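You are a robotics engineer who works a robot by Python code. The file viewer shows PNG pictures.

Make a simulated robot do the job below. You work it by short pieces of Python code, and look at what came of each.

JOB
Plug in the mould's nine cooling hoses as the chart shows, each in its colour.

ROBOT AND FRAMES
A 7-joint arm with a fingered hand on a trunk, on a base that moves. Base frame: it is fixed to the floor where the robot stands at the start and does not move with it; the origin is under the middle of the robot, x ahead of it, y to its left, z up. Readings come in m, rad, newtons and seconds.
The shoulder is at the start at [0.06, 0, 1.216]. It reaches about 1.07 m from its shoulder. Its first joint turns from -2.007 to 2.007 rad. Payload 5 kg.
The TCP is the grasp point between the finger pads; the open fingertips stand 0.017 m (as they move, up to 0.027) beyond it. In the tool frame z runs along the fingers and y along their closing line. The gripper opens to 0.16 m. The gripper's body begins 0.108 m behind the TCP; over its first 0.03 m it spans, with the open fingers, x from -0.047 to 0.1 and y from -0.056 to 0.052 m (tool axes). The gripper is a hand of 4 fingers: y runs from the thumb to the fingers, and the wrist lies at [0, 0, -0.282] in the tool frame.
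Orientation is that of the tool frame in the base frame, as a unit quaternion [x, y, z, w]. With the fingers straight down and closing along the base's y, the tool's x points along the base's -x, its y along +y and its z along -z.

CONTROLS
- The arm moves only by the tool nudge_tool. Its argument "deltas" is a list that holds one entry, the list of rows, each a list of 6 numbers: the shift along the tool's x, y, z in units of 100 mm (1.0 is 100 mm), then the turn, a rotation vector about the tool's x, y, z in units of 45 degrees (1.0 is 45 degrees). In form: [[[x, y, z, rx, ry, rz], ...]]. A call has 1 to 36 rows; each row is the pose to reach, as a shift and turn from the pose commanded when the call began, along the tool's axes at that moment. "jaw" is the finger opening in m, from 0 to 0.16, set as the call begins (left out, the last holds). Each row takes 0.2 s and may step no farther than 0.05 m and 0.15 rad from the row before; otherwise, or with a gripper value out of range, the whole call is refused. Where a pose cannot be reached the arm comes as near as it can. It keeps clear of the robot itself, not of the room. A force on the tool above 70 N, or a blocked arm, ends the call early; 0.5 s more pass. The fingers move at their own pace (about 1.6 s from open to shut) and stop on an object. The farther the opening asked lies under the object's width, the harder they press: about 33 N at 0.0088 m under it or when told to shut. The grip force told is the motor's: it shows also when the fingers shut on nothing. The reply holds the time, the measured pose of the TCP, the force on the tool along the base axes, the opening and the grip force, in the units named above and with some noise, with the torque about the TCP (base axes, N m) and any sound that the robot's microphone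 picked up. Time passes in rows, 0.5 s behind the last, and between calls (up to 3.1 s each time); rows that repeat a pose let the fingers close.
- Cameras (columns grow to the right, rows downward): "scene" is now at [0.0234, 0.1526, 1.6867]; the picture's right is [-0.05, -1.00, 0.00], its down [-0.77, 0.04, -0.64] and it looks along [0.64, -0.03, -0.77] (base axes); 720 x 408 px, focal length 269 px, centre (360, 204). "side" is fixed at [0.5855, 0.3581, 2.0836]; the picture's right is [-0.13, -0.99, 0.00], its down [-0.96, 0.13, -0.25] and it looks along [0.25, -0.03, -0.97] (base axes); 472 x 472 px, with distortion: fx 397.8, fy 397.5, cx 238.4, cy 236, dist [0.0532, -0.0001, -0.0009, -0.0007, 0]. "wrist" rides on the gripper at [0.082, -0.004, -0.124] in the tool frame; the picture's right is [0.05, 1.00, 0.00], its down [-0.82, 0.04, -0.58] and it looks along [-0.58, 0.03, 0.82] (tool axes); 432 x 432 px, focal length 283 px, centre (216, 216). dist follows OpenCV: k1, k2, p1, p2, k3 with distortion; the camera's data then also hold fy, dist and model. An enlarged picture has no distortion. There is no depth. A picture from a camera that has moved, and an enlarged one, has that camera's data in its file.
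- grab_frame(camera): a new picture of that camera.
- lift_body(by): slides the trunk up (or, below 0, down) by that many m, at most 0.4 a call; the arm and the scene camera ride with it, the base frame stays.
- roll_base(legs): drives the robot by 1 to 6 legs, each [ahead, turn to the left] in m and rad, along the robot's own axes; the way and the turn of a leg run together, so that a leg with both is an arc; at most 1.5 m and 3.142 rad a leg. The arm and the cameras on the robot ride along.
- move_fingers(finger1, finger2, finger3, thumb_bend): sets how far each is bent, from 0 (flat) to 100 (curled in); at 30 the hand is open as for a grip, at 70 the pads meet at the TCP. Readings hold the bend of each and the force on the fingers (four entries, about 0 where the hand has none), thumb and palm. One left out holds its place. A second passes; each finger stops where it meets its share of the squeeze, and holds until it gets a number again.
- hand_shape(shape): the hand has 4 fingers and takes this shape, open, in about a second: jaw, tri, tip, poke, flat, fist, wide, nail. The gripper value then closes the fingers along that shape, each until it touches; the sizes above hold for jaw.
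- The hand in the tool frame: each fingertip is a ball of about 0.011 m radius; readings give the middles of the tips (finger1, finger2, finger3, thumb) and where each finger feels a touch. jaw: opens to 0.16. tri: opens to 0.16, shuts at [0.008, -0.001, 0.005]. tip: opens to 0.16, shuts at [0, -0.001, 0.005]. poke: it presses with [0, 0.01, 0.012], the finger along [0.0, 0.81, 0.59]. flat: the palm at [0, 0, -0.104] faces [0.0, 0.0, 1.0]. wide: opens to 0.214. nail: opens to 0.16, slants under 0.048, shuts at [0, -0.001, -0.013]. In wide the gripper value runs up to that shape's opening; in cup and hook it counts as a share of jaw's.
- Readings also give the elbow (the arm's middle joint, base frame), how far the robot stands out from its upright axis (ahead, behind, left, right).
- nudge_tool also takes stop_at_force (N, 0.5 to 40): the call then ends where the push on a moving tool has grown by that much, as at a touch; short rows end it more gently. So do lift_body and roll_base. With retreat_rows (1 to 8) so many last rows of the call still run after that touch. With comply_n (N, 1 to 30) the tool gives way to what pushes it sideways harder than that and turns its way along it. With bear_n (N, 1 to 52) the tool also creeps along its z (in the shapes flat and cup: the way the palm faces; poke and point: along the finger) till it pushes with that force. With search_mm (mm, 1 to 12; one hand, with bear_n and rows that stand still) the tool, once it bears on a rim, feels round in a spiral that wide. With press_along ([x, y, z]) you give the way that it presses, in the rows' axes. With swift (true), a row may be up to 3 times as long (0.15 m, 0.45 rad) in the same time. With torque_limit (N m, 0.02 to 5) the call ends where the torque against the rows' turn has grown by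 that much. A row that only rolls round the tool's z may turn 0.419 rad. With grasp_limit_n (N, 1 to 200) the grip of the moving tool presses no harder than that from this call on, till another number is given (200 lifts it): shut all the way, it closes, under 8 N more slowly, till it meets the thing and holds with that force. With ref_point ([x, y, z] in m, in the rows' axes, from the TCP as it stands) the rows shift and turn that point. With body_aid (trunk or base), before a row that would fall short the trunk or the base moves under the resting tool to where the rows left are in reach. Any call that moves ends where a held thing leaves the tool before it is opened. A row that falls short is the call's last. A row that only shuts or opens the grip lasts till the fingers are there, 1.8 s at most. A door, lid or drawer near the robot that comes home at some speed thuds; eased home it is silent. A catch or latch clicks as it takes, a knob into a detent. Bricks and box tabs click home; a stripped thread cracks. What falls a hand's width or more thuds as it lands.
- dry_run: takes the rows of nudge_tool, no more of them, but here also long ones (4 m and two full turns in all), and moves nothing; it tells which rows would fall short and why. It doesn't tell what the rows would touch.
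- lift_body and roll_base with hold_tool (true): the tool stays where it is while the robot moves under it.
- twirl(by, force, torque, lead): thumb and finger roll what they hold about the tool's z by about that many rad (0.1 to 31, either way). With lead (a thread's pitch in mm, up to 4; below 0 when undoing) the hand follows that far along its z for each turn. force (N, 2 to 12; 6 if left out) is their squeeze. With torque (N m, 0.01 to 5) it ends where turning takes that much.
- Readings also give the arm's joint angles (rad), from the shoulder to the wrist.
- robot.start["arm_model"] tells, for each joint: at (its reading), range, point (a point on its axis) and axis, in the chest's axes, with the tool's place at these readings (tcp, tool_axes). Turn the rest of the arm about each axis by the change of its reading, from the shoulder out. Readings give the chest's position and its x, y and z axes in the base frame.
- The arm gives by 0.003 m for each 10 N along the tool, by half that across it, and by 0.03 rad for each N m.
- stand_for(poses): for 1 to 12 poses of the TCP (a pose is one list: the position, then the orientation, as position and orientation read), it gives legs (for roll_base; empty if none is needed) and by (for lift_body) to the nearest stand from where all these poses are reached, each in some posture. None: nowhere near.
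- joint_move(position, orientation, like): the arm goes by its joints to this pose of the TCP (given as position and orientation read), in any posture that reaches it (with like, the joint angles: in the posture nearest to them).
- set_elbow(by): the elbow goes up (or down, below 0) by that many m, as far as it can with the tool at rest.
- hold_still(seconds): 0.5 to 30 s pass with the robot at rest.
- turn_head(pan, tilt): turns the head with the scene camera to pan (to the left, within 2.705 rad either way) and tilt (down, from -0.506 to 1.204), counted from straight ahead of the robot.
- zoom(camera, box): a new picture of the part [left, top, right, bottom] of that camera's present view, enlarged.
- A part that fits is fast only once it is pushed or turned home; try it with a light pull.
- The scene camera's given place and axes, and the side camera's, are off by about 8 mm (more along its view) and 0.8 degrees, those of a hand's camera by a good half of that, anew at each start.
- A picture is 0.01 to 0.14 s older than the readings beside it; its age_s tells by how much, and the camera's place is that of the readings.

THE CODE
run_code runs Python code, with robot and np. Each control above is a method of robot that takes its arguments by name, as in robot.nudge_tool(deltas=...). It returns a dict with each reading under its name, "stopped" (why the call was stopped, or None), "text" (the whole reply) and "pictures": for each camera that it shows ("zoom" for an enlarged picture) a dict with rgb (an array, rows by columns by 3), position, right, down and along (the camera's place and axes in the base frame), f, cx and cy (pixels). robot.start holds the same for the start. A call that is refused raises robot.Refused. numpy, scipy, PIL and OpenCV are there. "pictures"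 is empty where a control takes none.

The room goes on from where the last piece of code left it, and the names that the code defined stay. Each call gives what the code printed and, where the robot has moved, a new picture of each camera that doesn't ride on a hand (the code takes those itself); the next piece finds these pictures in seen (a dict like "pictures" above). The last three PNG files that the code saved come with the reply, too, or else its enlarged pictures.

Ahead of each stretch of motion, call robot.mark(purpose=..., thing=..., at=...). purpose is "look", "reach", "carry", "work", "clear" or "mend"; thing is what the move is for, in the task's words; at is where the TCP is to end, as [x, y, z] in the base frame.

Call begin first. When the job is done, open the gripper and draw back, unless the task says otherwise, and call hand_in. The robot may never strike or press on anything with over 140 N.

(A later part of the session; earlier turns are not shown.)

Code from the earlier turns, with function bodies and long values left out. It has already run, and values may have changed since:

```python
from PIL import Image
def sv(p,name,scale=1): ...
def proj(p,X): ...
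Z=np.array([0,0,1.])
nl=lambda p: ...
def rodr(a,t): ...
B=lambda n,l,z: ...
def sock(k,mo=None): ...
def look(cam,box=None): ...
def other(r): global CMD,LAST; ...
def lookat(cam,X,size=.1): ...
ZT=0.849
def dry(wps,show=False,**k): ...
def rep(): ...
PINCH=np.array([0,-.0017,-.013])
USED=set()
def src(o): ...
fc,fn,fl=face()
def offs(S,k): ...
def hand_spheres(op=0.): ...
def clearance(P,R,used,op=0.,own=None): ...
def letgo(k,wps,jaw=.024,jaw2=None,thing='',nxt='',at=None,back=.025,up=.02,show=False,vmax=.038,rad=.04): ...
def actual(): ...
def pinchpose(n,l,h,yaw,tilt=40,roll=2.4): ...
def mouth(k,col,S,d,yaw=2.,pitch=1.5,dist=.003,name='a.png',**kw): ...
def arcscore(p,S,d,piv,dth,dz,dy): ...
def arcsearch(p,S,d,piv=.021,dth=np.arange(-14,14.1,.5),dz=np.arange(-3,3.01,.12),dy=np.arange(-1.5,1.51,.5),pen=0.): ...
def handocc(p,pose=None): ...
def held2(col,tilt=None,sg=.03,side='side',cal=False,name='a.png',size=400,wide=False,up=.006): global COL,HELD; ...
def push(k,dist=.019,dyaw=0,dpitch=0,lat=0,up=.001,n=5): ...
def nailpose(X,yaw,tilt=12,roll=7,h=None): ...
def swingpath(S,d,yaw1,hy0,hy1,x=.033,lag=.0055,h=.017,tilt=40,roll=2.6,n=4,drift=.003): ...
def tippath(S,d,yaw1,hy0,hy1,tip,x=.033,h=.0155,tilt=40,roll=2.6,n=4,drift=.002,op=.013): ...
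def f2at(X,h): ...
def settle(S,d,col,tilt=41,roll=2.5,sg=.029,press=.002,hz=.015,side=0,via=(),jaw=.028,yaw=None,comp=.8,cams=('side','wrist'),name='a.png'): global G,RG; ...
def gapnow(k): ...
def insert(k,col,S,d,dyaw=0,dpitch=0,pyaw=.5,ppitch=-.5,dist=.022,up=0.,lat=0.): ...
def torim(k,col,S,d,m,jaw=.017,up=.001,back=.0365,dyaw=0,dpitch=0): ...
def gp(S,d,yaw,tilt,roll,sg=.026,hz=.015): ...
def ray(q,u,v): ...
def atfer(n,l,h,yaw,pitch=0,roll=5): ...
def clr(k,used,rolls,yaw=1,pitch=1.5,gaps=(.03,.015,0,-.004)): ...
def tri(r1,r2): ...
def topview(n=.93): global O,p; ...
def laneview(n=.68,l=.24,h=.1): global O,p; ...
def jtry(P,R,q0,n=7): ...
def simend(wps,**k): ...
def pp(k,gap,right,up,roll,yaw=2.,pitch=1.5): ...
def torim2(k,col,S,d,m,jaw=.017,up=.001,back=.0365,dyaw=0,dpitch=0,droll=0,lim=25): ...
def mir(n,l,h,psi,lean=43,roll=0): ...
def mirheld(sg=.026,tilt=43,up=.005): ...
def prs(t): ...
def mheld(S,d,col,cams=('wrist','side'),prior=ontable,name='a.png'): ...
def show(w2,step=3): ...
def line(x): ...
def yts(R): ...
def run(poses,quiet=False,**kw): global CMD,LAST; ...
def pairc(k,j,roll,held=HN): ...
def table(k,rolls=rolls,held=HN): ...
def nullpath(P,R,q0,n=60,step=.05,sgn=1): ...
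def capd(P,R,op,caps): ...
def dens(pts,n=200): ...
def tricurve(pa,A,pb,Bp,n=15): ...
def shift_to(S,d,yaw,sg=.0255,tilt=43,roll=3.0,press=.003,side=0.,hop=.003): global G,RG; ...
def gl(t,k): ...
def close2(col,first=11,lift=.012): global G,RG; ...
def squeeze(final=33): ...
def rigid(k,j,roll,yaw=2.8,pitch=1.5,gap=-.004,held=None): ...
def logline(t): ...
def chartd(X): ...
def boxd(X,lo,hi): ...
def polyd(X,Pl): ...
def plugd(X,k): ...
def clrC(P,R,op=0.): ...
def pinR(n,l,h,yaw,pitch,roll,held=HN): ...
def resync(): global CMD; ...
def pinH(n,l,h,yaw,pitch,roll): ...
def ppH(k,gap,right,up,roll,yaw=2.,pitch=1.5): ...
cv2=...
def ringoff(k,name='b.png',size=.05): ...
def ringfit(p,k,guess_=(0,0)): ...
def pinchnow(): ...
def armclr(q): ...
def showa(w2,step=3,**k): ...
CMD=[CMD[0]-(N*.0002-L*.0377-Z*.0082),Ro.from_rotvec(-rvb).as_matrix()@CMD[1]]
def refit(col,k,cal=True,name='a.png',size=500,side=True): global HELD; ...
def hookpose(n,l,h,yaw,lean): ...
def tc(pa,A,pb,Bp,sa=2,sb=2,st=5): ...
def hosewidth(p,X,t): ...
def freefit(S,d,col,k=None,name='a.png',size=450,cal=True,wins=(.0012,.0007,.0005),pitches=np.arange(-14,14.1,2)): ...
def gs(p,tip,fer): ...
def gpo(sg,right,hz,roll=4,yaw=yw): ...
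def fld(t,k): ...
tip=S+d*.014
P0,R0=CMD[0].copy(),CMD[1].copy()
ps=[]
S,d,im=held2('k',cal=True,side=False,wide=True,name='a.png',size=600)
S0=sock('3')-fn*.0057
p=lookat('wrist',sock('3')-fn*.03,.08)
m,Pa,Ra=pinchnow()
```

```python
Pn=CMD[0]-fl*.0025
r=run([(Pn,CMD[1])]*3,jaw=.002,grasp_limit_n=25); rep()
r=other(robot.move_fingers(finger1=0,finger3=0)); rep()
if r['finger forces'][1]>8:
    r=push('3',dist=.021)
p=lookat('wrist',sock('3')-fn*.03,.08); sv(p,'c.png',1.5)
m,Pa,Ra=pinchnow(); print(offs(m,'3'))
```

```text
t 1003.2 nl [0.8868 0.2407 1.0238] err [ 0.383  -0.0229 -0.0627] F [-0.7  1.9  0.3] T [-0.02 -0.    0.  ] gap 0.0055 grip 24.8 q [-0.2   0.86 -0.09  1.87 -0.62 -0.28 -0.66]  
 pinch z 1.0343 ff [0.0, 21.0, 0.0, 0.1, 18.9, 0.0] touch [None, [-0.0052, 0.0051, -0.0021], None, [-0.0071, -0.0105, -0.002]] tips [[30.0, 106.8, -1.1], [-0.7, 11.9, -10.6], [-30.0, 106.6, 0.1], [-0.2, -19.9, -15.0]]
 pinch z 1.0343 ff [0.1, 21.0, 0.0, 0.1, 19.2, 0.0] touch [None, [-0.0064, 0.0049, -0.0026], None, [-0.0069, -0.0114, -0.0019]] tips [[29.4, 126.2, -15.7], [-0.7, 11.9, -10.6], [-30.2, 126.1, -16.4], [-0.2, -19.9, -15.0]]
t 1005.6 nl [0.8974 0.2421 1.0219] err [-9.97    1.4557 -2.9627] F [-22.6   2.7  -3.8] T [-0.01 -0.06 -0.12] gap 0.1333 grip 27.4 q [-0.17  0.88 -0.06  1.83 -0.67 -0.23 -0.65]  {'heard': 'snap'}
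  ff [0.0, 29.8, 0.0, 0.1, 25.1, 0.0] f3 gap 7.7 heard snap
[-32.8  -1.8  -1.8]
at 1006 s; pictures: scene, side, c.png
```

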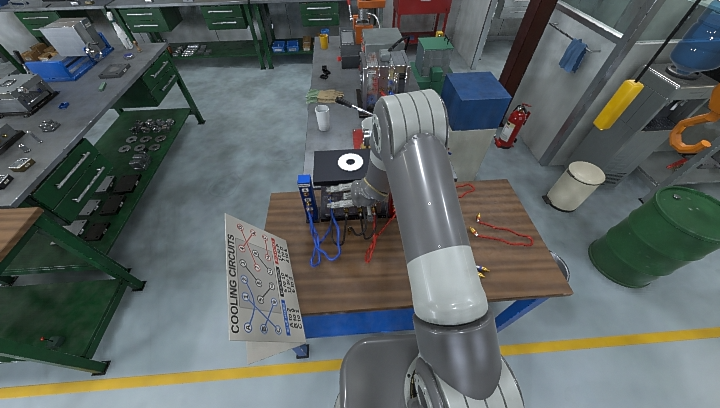

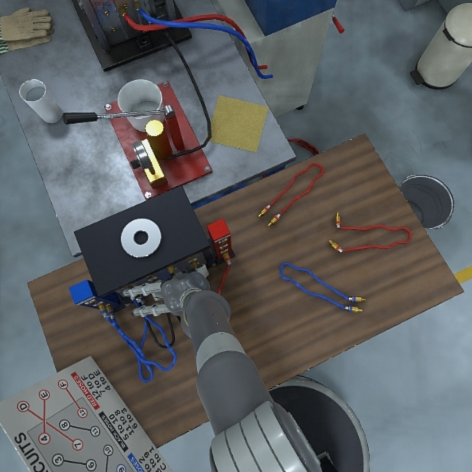

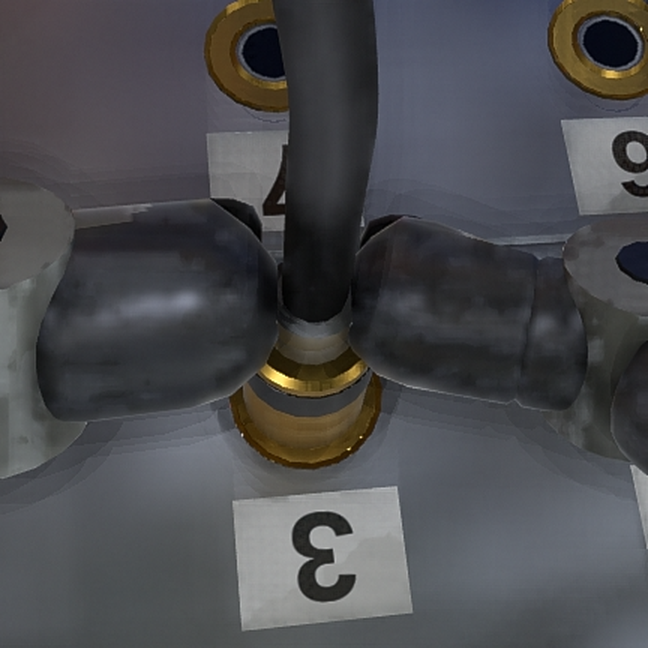

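```python
pc=lookat('scene',B(.80,.27,ZT+.06),.14); sv(pc,'a.png',1.5)
ps=lookat('side',B(.80,.27,ZT+.06),.2); sv(ps,'b.png',1.5)
pw=look('wrist'); sv(pw,'c.png',2)
table('6')
```

```text
port 6        -20    -15    -10     -5      0      5     10     15     20     25     30     40     50     60     70     80
   fixed                                                                                 -2f3t -11f3t -11f3t -11f3t -11f3t
     1 *    pa:11  f2:10   f3:8     R0    R-1    R-2     R0     R0   f1:4   f1:9  f1:13   f1:8                            
     2      ri:11  ca:11  ca:14  ca:13  ca:10   ri:8  ri:11   ri:9   ri:8  ri:12   ri:8   ri:9    R-2    R-8    R-8    R-2
     3        R-3    R-4    R-2     R0  th:21  th:23  th:21  th:17  pa:17  pa:18  pa:19  pa:19  pa:19  pa:17  f2:14     R0
     4                                                                                   pa:10  pa:17  wr:22  pa:16  pa:13
     5 *      R-7    R-5    R-2     R0                                                                                    
     7                                    R-1    R-4    R-8   R-10   R-14   R-14   R-14    R-6  ri:13  ri:13  ri:15  ca:13
     8 *                                                                                                pa:3  pa:22  pa:29
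    11 *                                                                                                        R-5    R-6
at 1006 s; pictures: a.png, b.png, c.png
```

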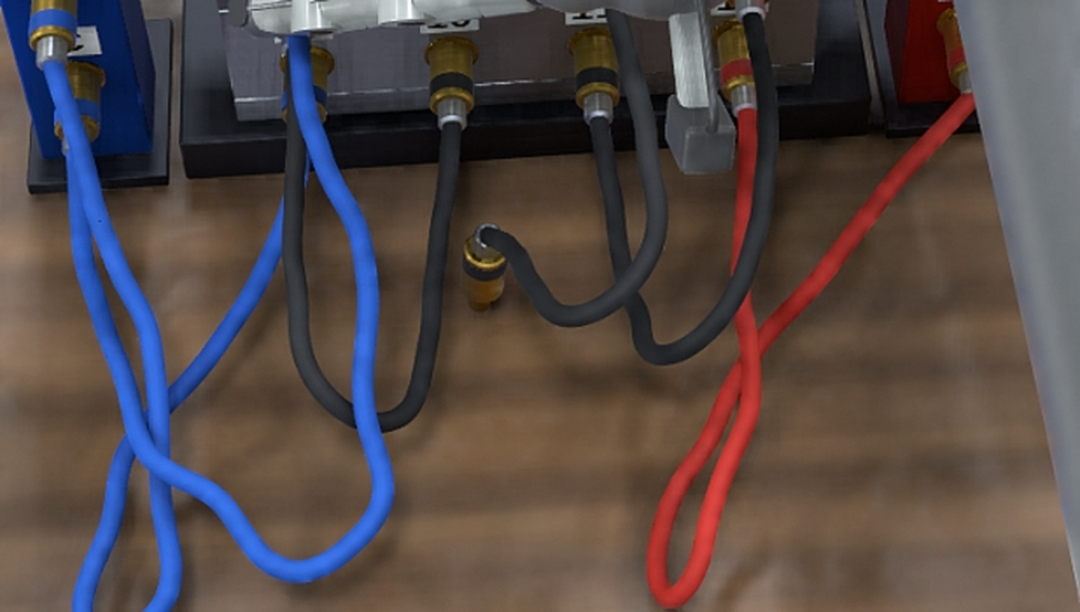

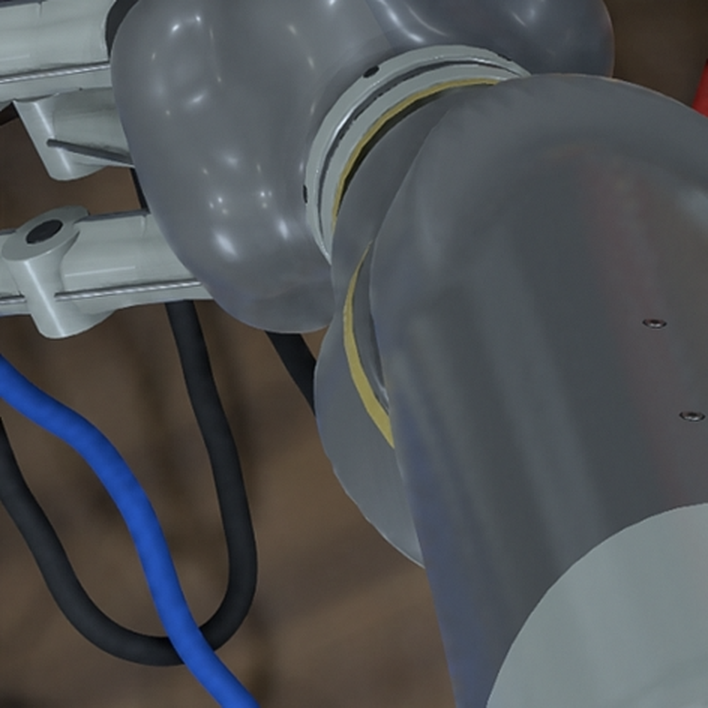

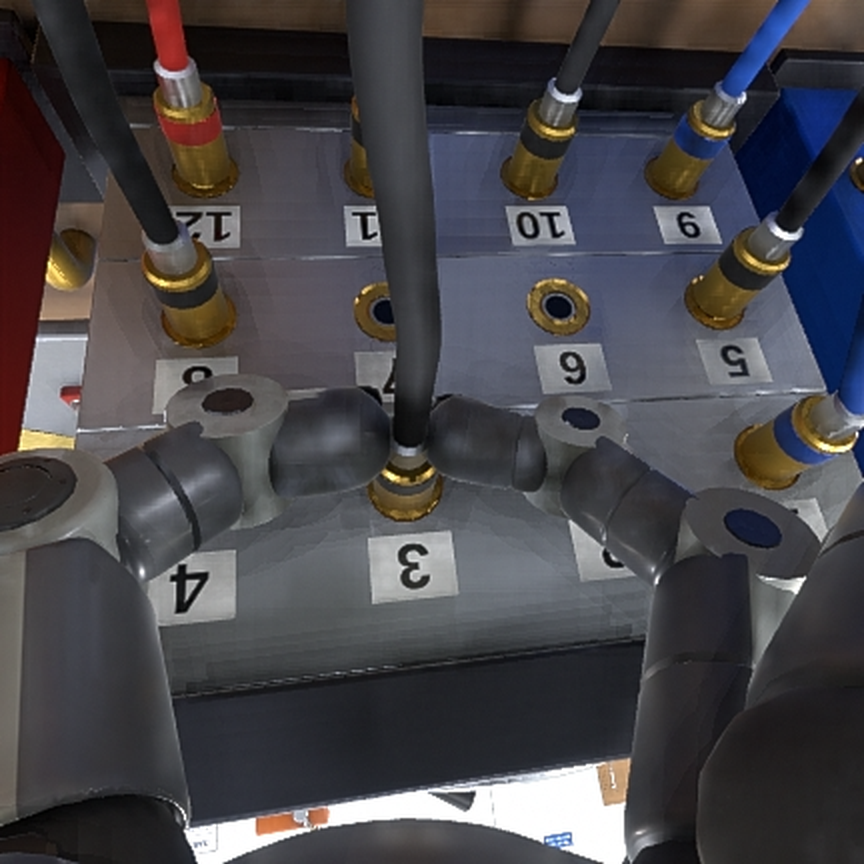

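```python
w=[pinchpose(.82,.20,.255,8,30,8),pinchpose(.765,.13,.265,22,25,8)]
r=letgo('3',w,jaw=.022,thing='black hose plug in port 3',nxt='black hose 6-3, second plug',show=True); rep()
pc=lookat('scene',B(.81,.27,ZT+.09),.14); sv(pc,'a.png',1.5)
ps=lookat('side',B(.81,.27,ZT+.09),.2); sv(ps,'b.png',1.5)
pw=look('wrist'); sv(pw,'c.png',2)
```

```text
8 rows
[[-0.15  0.87 -0.04  1.82 -0.69 -0.21 -0.65  0.  ]
 [ 0.23  0.69  0.29  2.02 -1.05 -0.11 -0.62  0.  ]
 [ 1.01  0.94  1.04  2.08 -1.2   0.44 -1.35  0.  ]]
t 1009.3 nl [0.7676 0.1358 1.1005] err [-0.8856  0.0416 -2.2802] F [0.7 0.5 0.2] T [ 0.01 -0.01  0.01] gap 0.0227 grip 0.0 q [ 0.24  0.57  0.05  2.09 -1.93 -0.49  0.11]  
 pinch z 1.1128 ff [0.0, 0.0, 0.1, 0.0, 0.1, 0.0] touch None tips [[29.6, 124.8, -14.9], [-0.6, 21.4, -12.0], [-30.2, 124.6, -14.3], [-0.5, -24.2, -13.1]]
at 1009 s; pictures: scene, side, a.png, b.png, c.png
```

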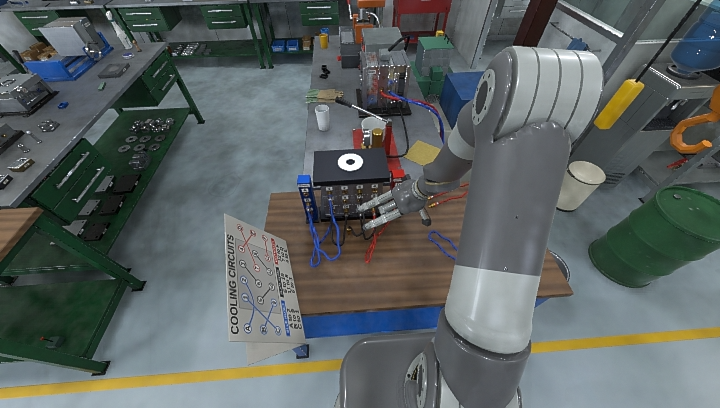

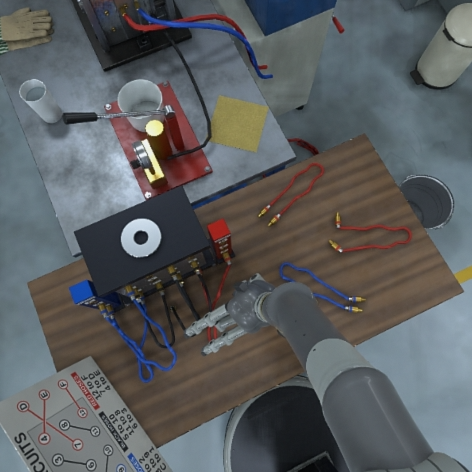

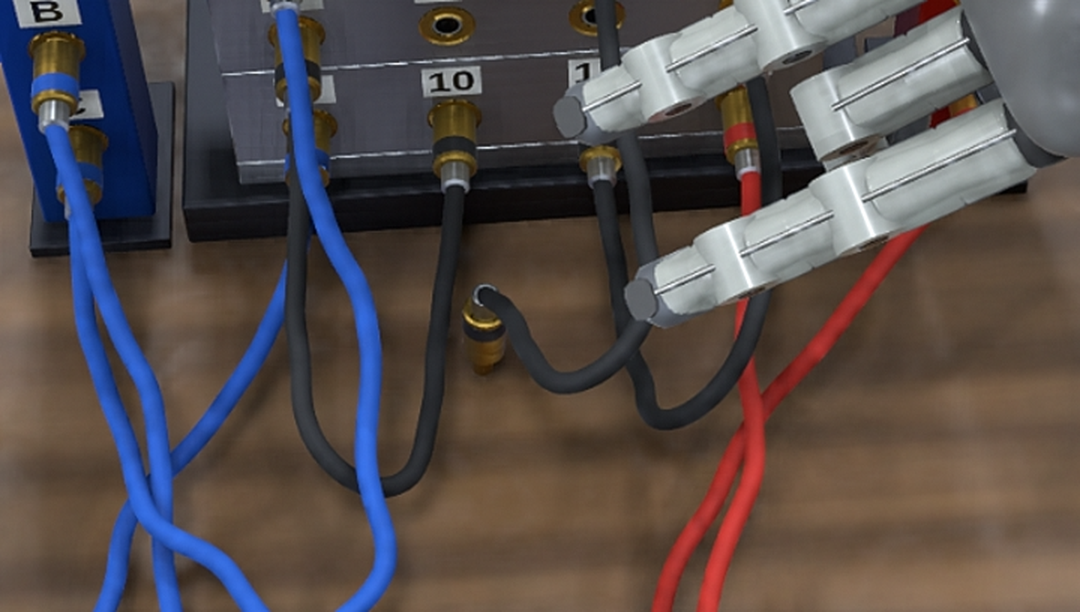

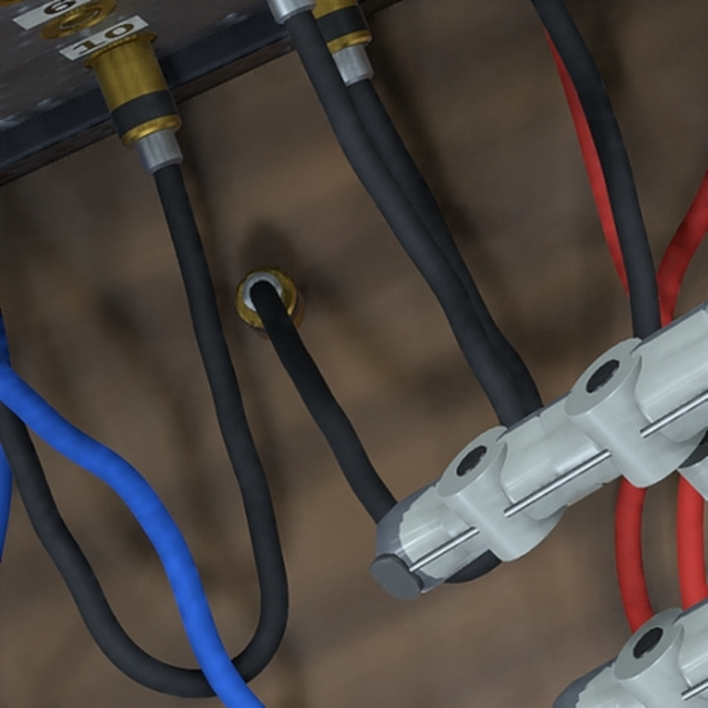

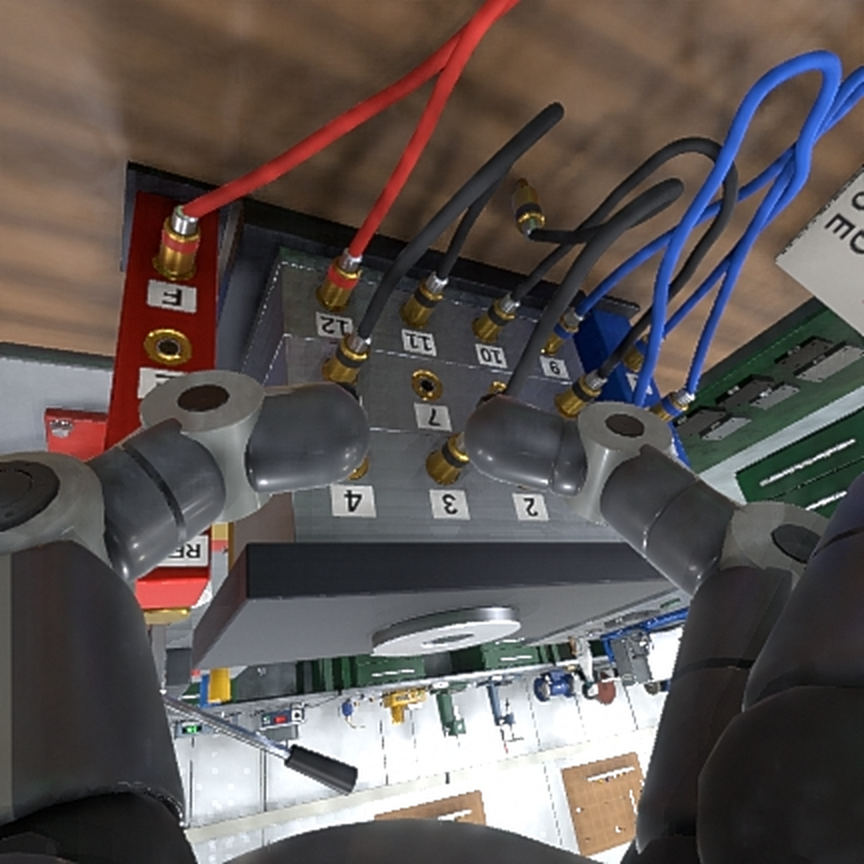

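```python
pz=look('wrist',[235,70,355,220]); sv(pz,'a.png',2)
print(pz['rgb'].shape)
X,e=tri(ray(pc,484/1.5,370/1.5),ray(pw,521/2,180/2)); print('tip',nl(X)-[0,0,ZT],e)
X,e=tri(ray(pc,485/1.5,292/1.5),ray(pw,535/2,233/2)); print('fer',nl(X)-[0,0,ZT],e)
X,e=tri(ray(ps,262/1.5,288/1.5),ray(pw,535/2,233/2)); print('fer',nl(X)-[0,0,ZT],e)
Y=tc(pc,[(487,294),(508,315),(523,345),(543,372),(565,383),(590,376),(615,357),(636,332)],pw,[(536,234),(560,238),(585,234),(615,222),(645,205),(668,190),(676,185),(660,190),(630,211)],sa=1.5,sb=2,st=4)
```

```text
(432, 432, 3)
tip [0.8396 0.2935 0.0023] 0.00033465109825128
fer [0.8417 0.2908 0.0545] 0.001380731646897405
fer [0.8426 0.2909 0.0532] 0.0019926719164143417
[[0.8374 0.2902 0.0604 0.363 ]
 [0.8149 0.2857 0.0871 0.0564]
 [0.8008 0.2828 0.0999 0.0364]
 [0.7891 0.2806 0.1087 0.0943]
 [0.7784 0.2787 0.1157 0.0602]
 [0.7689 0.2766 0.1215 0.0436]
 [0.7599 0.274  0.1271 0.0487]
 [0.7519 0.2706 0.1325 0.0779]
 [0.7444 0.2664 0.1388 0.0261]
 [0.74   0.2617 0.1443 0.0254]
 [0.7398 0.2568 0.147  0.0103]
 [0.7412 0.2522 0.1492 0.1142]
 [0.7436 0.248  0.1507 0.1251]
 [0.7469 0.2442 0.1516 0.1546]
 [0.7503 0.2406 0.1527 0.1076]]
at 1009 s; pictures: a.png
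```

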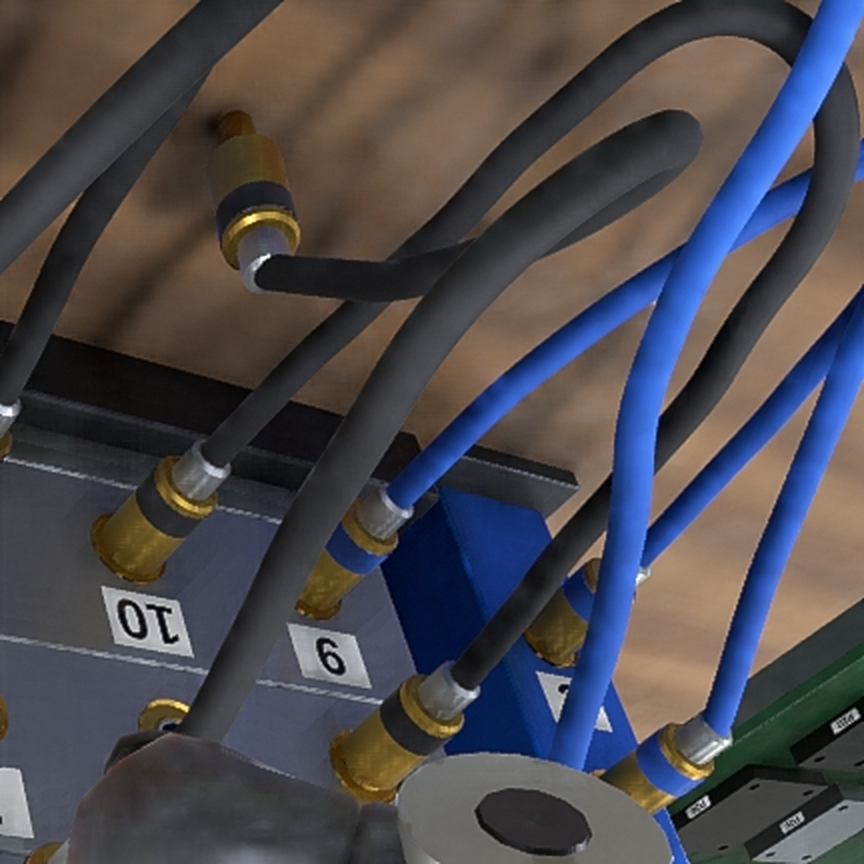

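```python
K3=Y.copy()
PINCH_N=PINCH.copy(); PINCH_J=np.array([0,-.001,.005])
robot.mark(purpose='reach',thing='black hose 6-3, near its second plug',at=B(.80,.283,ZT+.10).tolist())
r=other(robot.hand_shape(shape='jaw')); rep()
PINCH=PINCH_J
w=[pinchpose(.775,.22,.245,14,16,-2),pinchpose(.785,.283,.205,10,10,-10)]
poses=dry(w,vmax=.026,wmax=.1,show=True)
r=run(poses,jaw=.024); rep()
pw=look('wrist'); sv(pw,'c.png',2)
pc=lookat('scene',B(.79,.28,ZT+.2),.2); sv(pc,'a.png',1.5)
```

```text
pinch z 1.1125 ff [0.0, 0.1, 0.1, 0.1, 0.1, 0.0] touch None tips [[29.6, 91.7, 5.9], [-0.1, 84.7, 7.6], [-29.7, 91.2, 6.3], [-0.1, -89.4, 4.9]]
8 rows
[[ 0.16  0.56  0.02  2.09 -1.98 -0.46  0.21  0.  ]
 [-0.37  0.59 -0.3   2.04 -2.27 -0.39  0.82  0.  ]
 [-0.76  0.78 -0.56  1.88 -2.39 -0.53  1.32  0.  ]]
t 1012.3 nl [0.7836 0.2821 1.0582] err [-0.2525 -2.332  -0.5736] F [ 1.  -0.7 -0.3] T [-0.03 -0.01  0.  ] gap 0.0417 grip 0.2 q [-0.79  0.81 -0.57  1.86 -2.41 -0.55  1.38]  
 pinch z 1.0540 ff [0.1, 0.0, 0.1, 0.0, 0.1, 0.0] touch None tips [[29.1, 25.6, 6.8], [0.2, 25.2, 5.4], [-30.0, 25.3, 6.1], [-0.4, -39.6, 4.0]]
at 1013 s; pictures: scene, side, c.png, a.png
```

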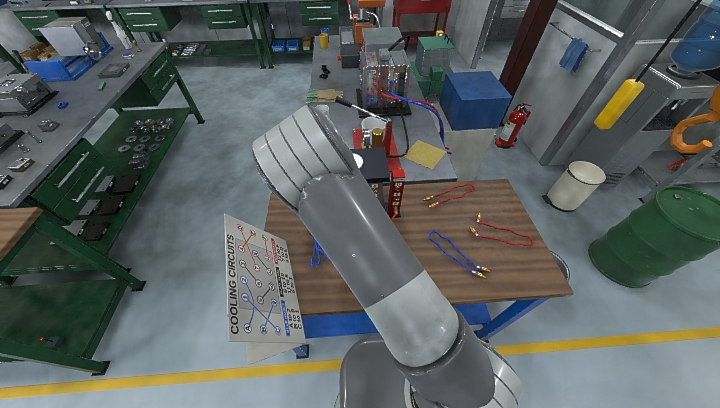

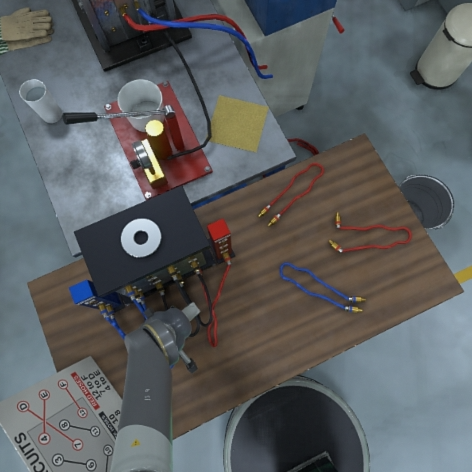

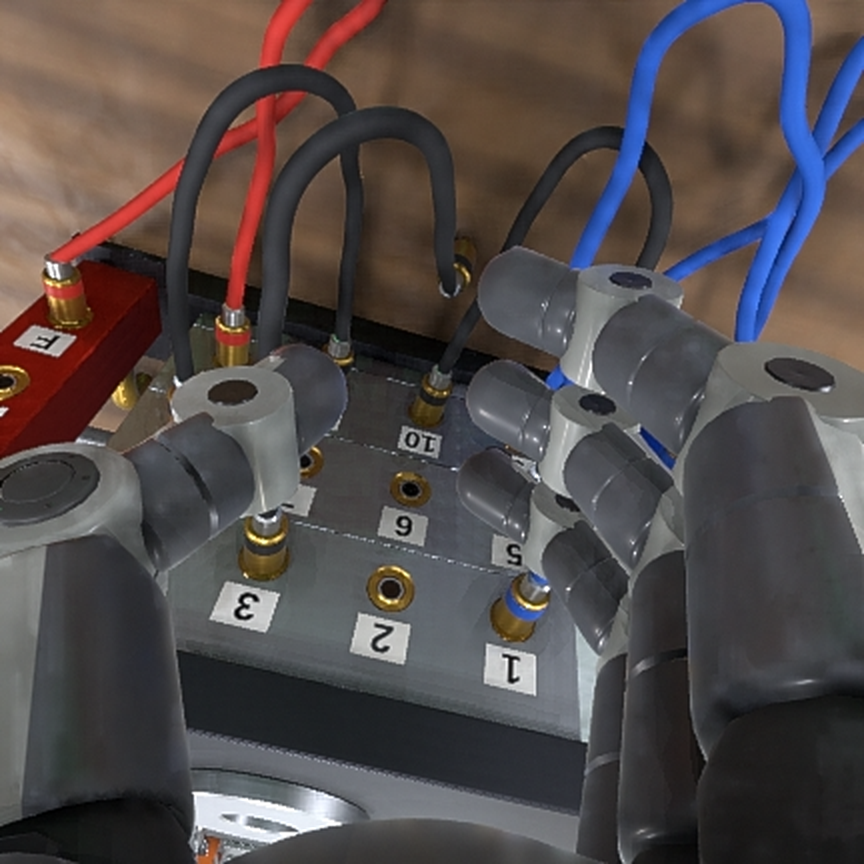

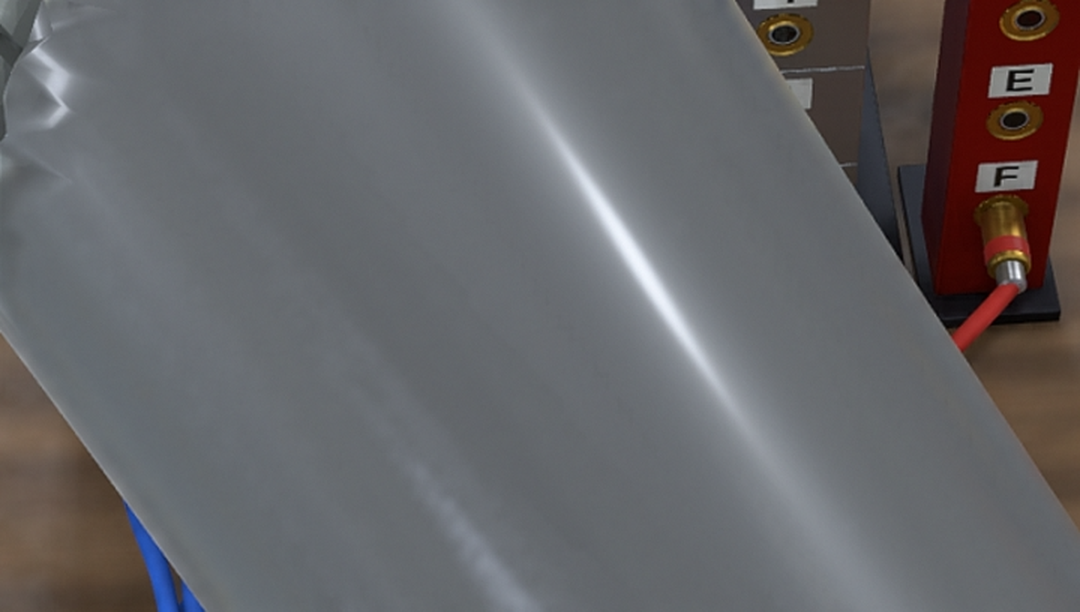

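```python
pz2=look('wrist',[170,40,280,160]); sv(pz2,'a.png',2)
ims=[]
def overlay(p,Y,sc=2,name=None,col=(0,255,0)):
    im=np.array(Image.fromarray(p['rgb']).resize((p['rgb'].shape[1]*sc,p['rgb'].shape[0]*sc),Image.LANCZOS))
    for y_ in Y:
        u=np.array(proj(p,B(y_[0],y_[1],ZT+y_[2]))).ravel();cv2.circle(im,(int((u[0]+.5)*sc),int((u[1]+.5)*sc)),2,col,-1)
    if name: Image.fromarray(im).save(name)
    return im
overlay(pz2,K3[::2],name='a.png');overlay(pz,K3[::2],name='b.png');overlay(ps,K3[::2],name='c.png')
```

```text
at 1013 s; pictures: a.png, b.png, c.png
```

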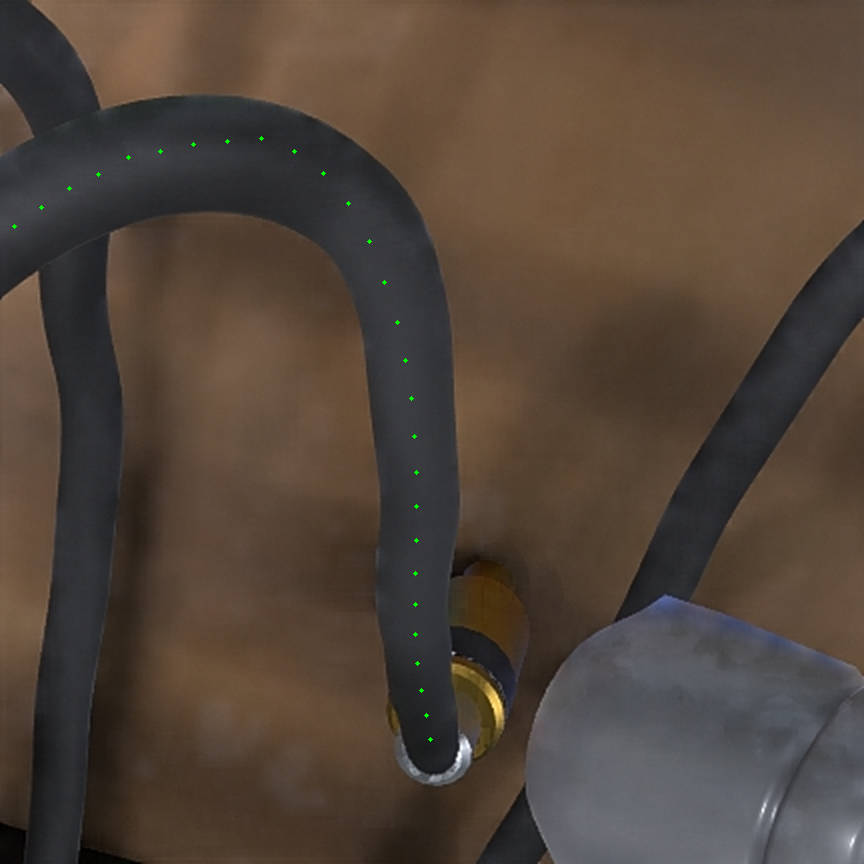

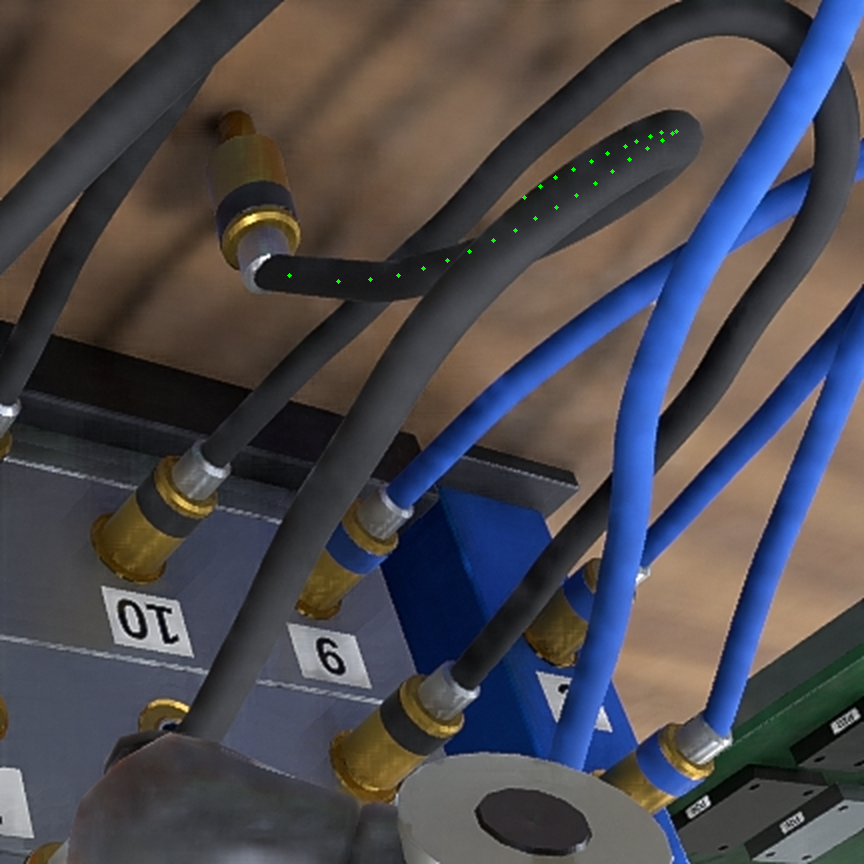

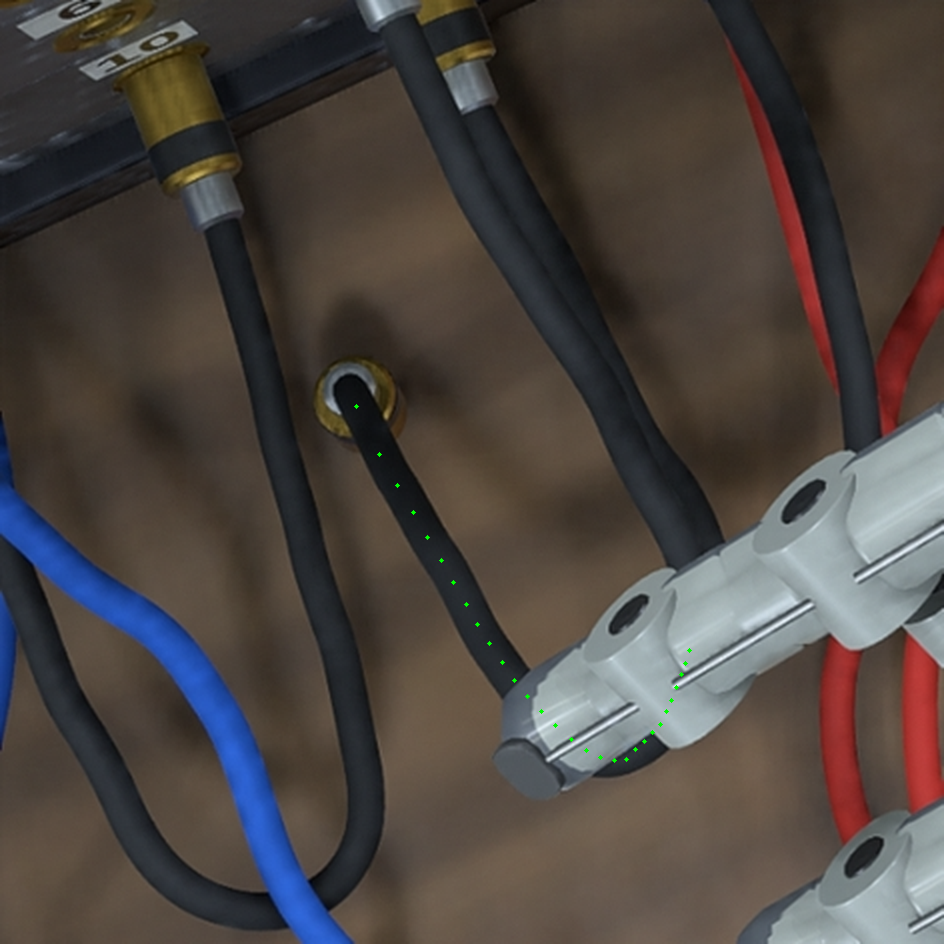

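```python
P,R=actual()
def ontx(p,u,v,x):
    o,dv=ray(p,u,v);o=R.T@(o-P);dv=R.T@dv;return o+dv*(x-o[0])/dv[0]
for nme,u,v,x in [('thDIP',232,391,.0125),('thPIP',28,490,.016),('f2DIP',597,404,.0105),('f1DIP',631,279,.0405),('f1PIP',799,373,.042)]: print(nme,ontx(pw,u/2,v/2,x).round(4))
_hs_nail=hand_spheres
def _hs_jaw(op=0.):
    ch=[]
    for x in (0,.03,-.03): ch.append([((x,.012+op,.006),.011),((x,.029+op*.85,-.014),.0115),((x,.047+op*.45,-.051),.0125),((x,.04,-.105),.013)])
    ch.insert(1,[((0,-.014-op,.004),.0125),((0,-.029-op*.85,-.015),.0135),((0,-.048-op*.45,-.052),.016),((0,-.04,-.115),.02)])
    ch+=[[((.082,-.004,-.124),.02),((.03,0,-.14),.02)],[((-.02,-.025,-.135),.032),((-.02,.025,-.135),.032),((.02,.025,-.135),.032),((.02,-.025,-.135),.032)],[((0,0,-.17),.04),((0,0,-.28),.045)]]
    out=[]
    for nme,c in zip(('f2','th','f1','f3','cam','palm','wrist'),ch):
        for (a,ra),(b,rb) in zip(c[:-1],c[1:]):
            a,b=np.array(a),np.array(b)
            for t in np.linspace(0,1,int(np.linalg.norm(b-a)/.005)+2): out.append((nme,*(a+(b-a)*t),ra+(rb-ra)*t))
    return np.array([o[0] for o in out]),np.array([o[1:] for o in out],float)
hand_spheres=_hs_jaw
def Bh(y): return B(y[0],y[1],ZT+y[2])
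up_=[(.886,.239,.185),(.84,.236,.178),(.80,.226,.168),(.77,.228,.158),(.75,.2406,.1527)]
caps=[('up%d'%i,Bh(up_[i]),Bh(up_[i+1]),.004) for i in range(4)]+[('h10',Bh((.886,.30,.065)),Bh((.77,.32,.055)),.004),('h11',Bh((.886,.239,.065)),Bh((.77,.22,.07)),.004),('apex',Bh(K3[28]),Bh(K3[40]),.004)]
X=K3[7];print(X,K3[9]-K3[5])
for roll in (-5,-12,-20):
  for lean in (0,10):
    G,RG=pinchpose(*X,11,lean,roll);print(roll,lean,[(a,b,float(c)) for a,b,c in capd(G,RG,.011,caps)])
```

```text
thDIP [ 0.0125 -0.0398 -0.0175]
thPIP [ 0.016  -0.0606 -0.0556]
f2DIP [ 0.0105  0.043  -0.0119]
f1DIP [ 0.0405  0.0432 -0.0114]
f1PIP [ 0.042   0.0561 -0.0514]
[0.8039 0.2834 0.0974] [-0.0136 -0.0027  0.0118]
-5 0 [('up0', 'th', 6.4), ('up1', 'th', -12.8), ('up2', 'th', -3.8), ('up3', 'th', 23.6), ('h10', 'f3', 20.6), ('h11', 'th', 28.9), ('apex', 'f1', 34.5), ('bench', 'f2', 84.7)]
-5 10 [('up0', 'th', 18.9), ('up1', 'th', -12.4), ('up2', 'th', -11.7), ('up3', 'th', 12.8), ('h10', 'f2', 23.7), ('h11', 'th', 28.9), ('apex', 'f1', 35.5), ('bench', 'f1', 79.5)]
-12 0 [('up0', 'th', 10.0), ('up1', 'th', -5.5), ('up2', 'th', 0.5), ('up3', 'th', 24.3), ('h10', 'f3', 17.7), ('h11', 'th', 31.2), ('apex', 'f1', 37.2), ('bench', 'f2', 81.8)]
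-12 10 [('up0', 'th', 20.2), ('up1', 'th', -5.7), ('up2', 'th', -5.0), ('up3', 'th', 14.7), ('h10', 'f2', 21.0), ('h11', 'th', 31.2), ('apex', 'f1', 39.0), ('bench', 'f1', 76.7)]
-20 0 [('up0', 'th', 15.0), ('up1', 'th', 2.0), ('up2', 'th', 6.7), ('up3', 'th', 26.8), ('h10', 'f3', 14.4), ('h11', 'th', 34.1), ('apex', 'f1', 39.8), ('bench', 'f2', 78.5)]
-20 10 [('up0', 'th', 22.6), ('up1', 'th', 1.9), ('up2', 'th', 2.7), ('up3', 'th', 18.2), ('h10', 'f2', 18.0), ('h11', 'th', 34.1), ('apex', 'th', 38.3), ('bench', 'f1', 73.6)]
at 1013 s; pictures: none, as the robot has not moved
```

```python
def _hs_jaw(op=0.):
    ch=[]
    for x in (0,.03,-.03): ch.append([((x,.012+op,.006),.011),((x,.031+op*.85,-.012),.0115),((x,.050+op*.45,-.051),.0125),((x,.04,-.105),.013)])
    ch.insert(1,[((0,-.014-op,.004),.0125),((0,-.031-op*.85,-.0175),.0135),((0,-.0556-op*.45,-.0556),.016),((0,-.04,-.115),.02)])
    ch+=[[((.082,-.004,-.124),.02),((.03,0,-.14),.02)],[((-.02,-.025,-.135),.032),((-.02,.025,-.135),.032),((.02,.025,-.135),.032),((.02,-.025,-.135),.032)],[((0,0,-.17),.04),((0,0,-.28),.045)]]
    out=[]
    for nme,c in zip(('f2','th','f1','f3','cam','palm','wrist'),ch):
        for (a,ra),(b,rb) in zip(c[:-1],c[1:]):
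            a,b=np.array(a),np.array(b)
            for t in np.linspace(0,1,int(np.linalg.norm(b-a)/.005)+2): out.append((nme,*(a+(b-a)*t),ra+(rb-ra)*t))
    return np.array([o[0] for o in out]),np.array([o[1:] for o in out],float)
hand_spheres=_hs_jaw
G,RG=pinchpose(*X,11,3,-20)
w=[pinchpose(.797,.281,.15,11,5,-18),pinchpose(.802,.286,.118,11,3,-20),(G,RG)]
r=run(dry(w,vmax=.02,wmax=.1,rad=.015,show=True)); rep()
pw=look('wrist'); sv(pw,'c.png',2)
pz3=look('wrist',[160,130,260,260]); overlay(pz3,K3[:30:2],name='a.png')
m,Pa,Ra=pinchnow(); print(nl(m)-[0,0,ZT])
```

```text
7 rows
[[-0.82  0.86 -0.6   1.82 -2.42 -0.58  1.43  0.  ]
 [-0.87  1.06 -0.65  1.65 -2.44 -0.69  1.6   0.  ]
 [-0.85  1.18 -0.64  1.55 -2.44 -0.71  1.65  0.  ]]
t 1014.5 nl [0.8027 0.2856 0.9504] err [-0.4945 -0.058  -0.4982] F [1.4 0.2 2.3] T [ 0.11 -0.06 -0.01] gap 0.0243 grip 0.2 q [-0.85  1.18 -0.63  1.57 -2.44 -0.69  1.64]  
 pinch z 0.9470 ff [0.0, 0.0, 0.0, 0.1, 0.0, 0.0] touch None tips [[29.9, 22.9, 6.2], [0.4, 22.4, 6.7], [-30.6, 22.4, 6.5], [0.0, -25.5, 4.6]]
[0.8026 0.2847 0.0963]
at 1015 s; pictures: scene, side, c.png, a.png
```

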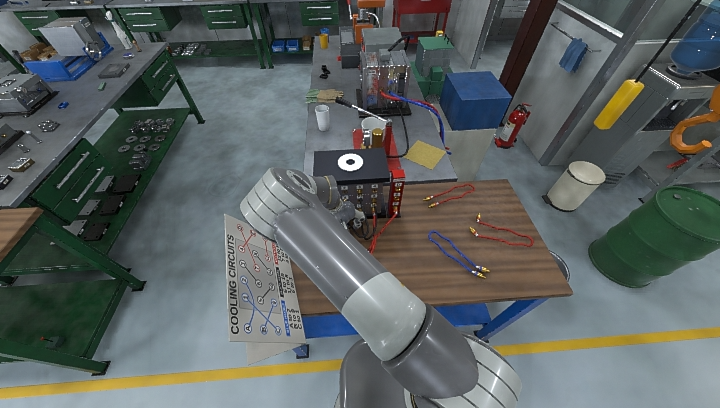

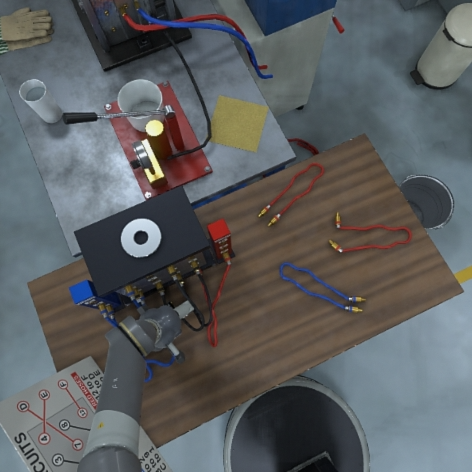

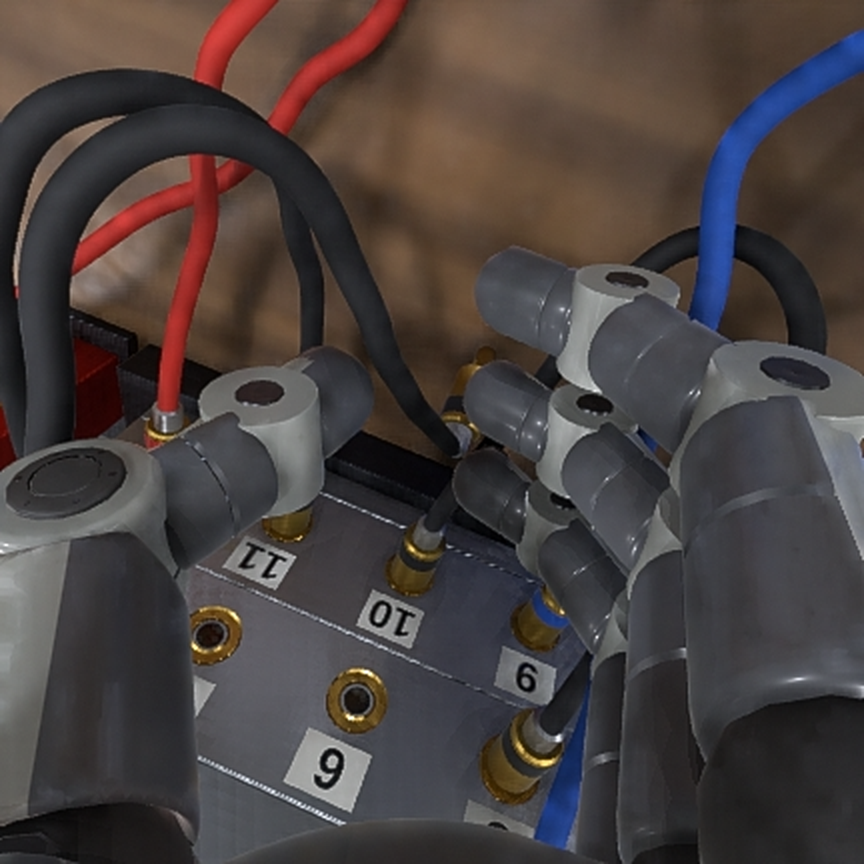

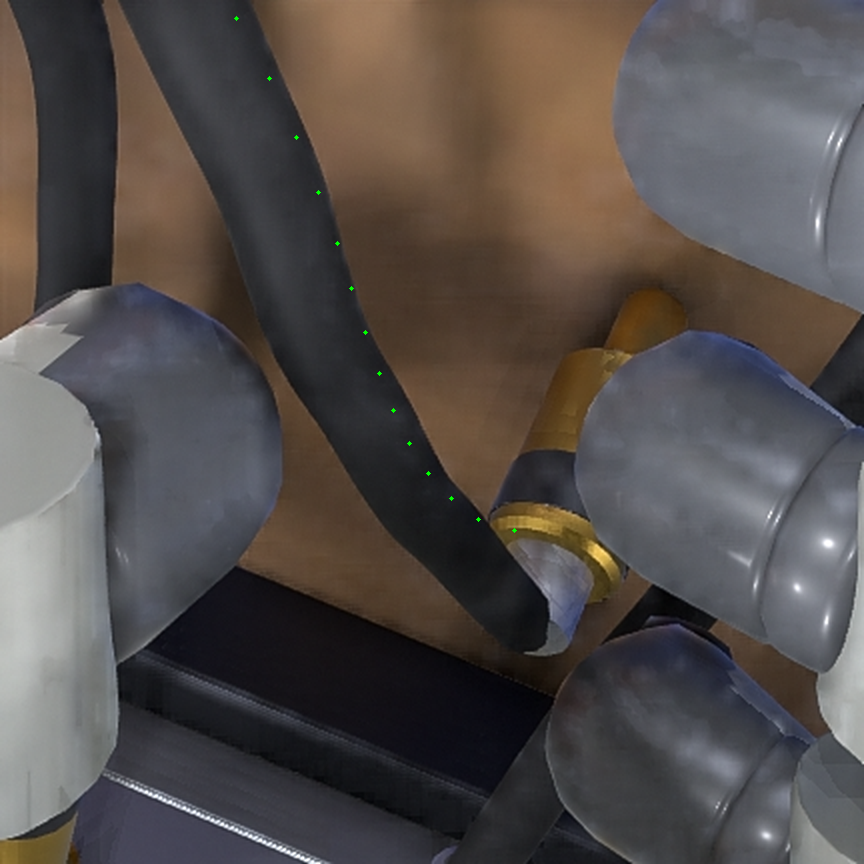

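```python
t=Bh(K3[9])-Bh(K3[5]);t/=np.linalg.norm(t)
for i in (5,7,9,12): print('cal',i,np.round(np.array(hosewidth(pz2,Bh(K3[i]),t))*1e3,2),np.round(np.array(hosewidth(ps,Bh(K3[i]),t))*1e3,2))
# ferrule end on a sphere about the standing tip
tip=Bh((.8396,.2935,.0023));o,dv=ray(pz3,522/2,627/2);b=(tip-o)@dv;c=np.sqrt(.0515**2-np.sum((o+dv*b-tip)**2));print('fer',[(nl(o+dv*(b+s*c))-[0,0,ZT]).round(4) for s in (-1,1)])
print('tip px',np.array(proj(pz3,tip)).ravel()*2)
P,R=actual()
for (u,v),(u2,v2) in [((275,230),(300,300)),((310,320),(350,390)),((355,400),(395,465)),((410,490),(450,525)),((460,545),(500,585))]:
    o,dv=ray(pz3,u/2,v/2);X0=o+dv*.15;X1=ray(pz3,u2/2,v2/2)[0]+ray(pz3,u2/2,v2/2)[1]*.15;tt=(X1-X0)/np.linalg.norm(X1-X0)
    wd,of=hosewidth(pz3,X0,tt);print(u,v,round(wd*1e3,2),round(of*1e3,2),[(R.T@(o+dv*.15*D_/wd-P)*1e3).round(1) for D_ in (.0078,.008)])
```

```text
cal 5 [7.9  0.05] [ 7.9  -0.15]
cal 7 [8.2 0.2] [ 8.1  -0.05]
cal 9 [ 8.  -0.2] [ 8.  -0.1]
cal 12 [ 8.3  -0.15] [ 8.  -0.3]
fer [array([0.8597, 0.2943, 0.0497]), array([0.8888, 0.293 , 0.0174])]
tip px [654.9283 296.551 ]
275 230 8.3 -0.55 [array([ 19.6, -11.7,   3.1]), array([ 18. , -12. ,   6.3])]
310 320 7.9 -0.15 [array([10.4, -9.3,  6.6]), array([ 8.6, -9.6, 10. ])]
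355 400 7.2 -0.1 [array([-2.2, -6.1, 16.3]), array([-4.3, -6.2, 19.9])]
410 490 6.8 0.1 [array([-13.9,  -1. ,  20.4]), array([-16.3,  -1.1,  24.1])]
460 545 6.0 0.2 [array([-30.9,   4.3,  36.6]), array([-33.7,   4.4,  40.7])]
at 1015 s; pictures: none, as the robot has not moved
```

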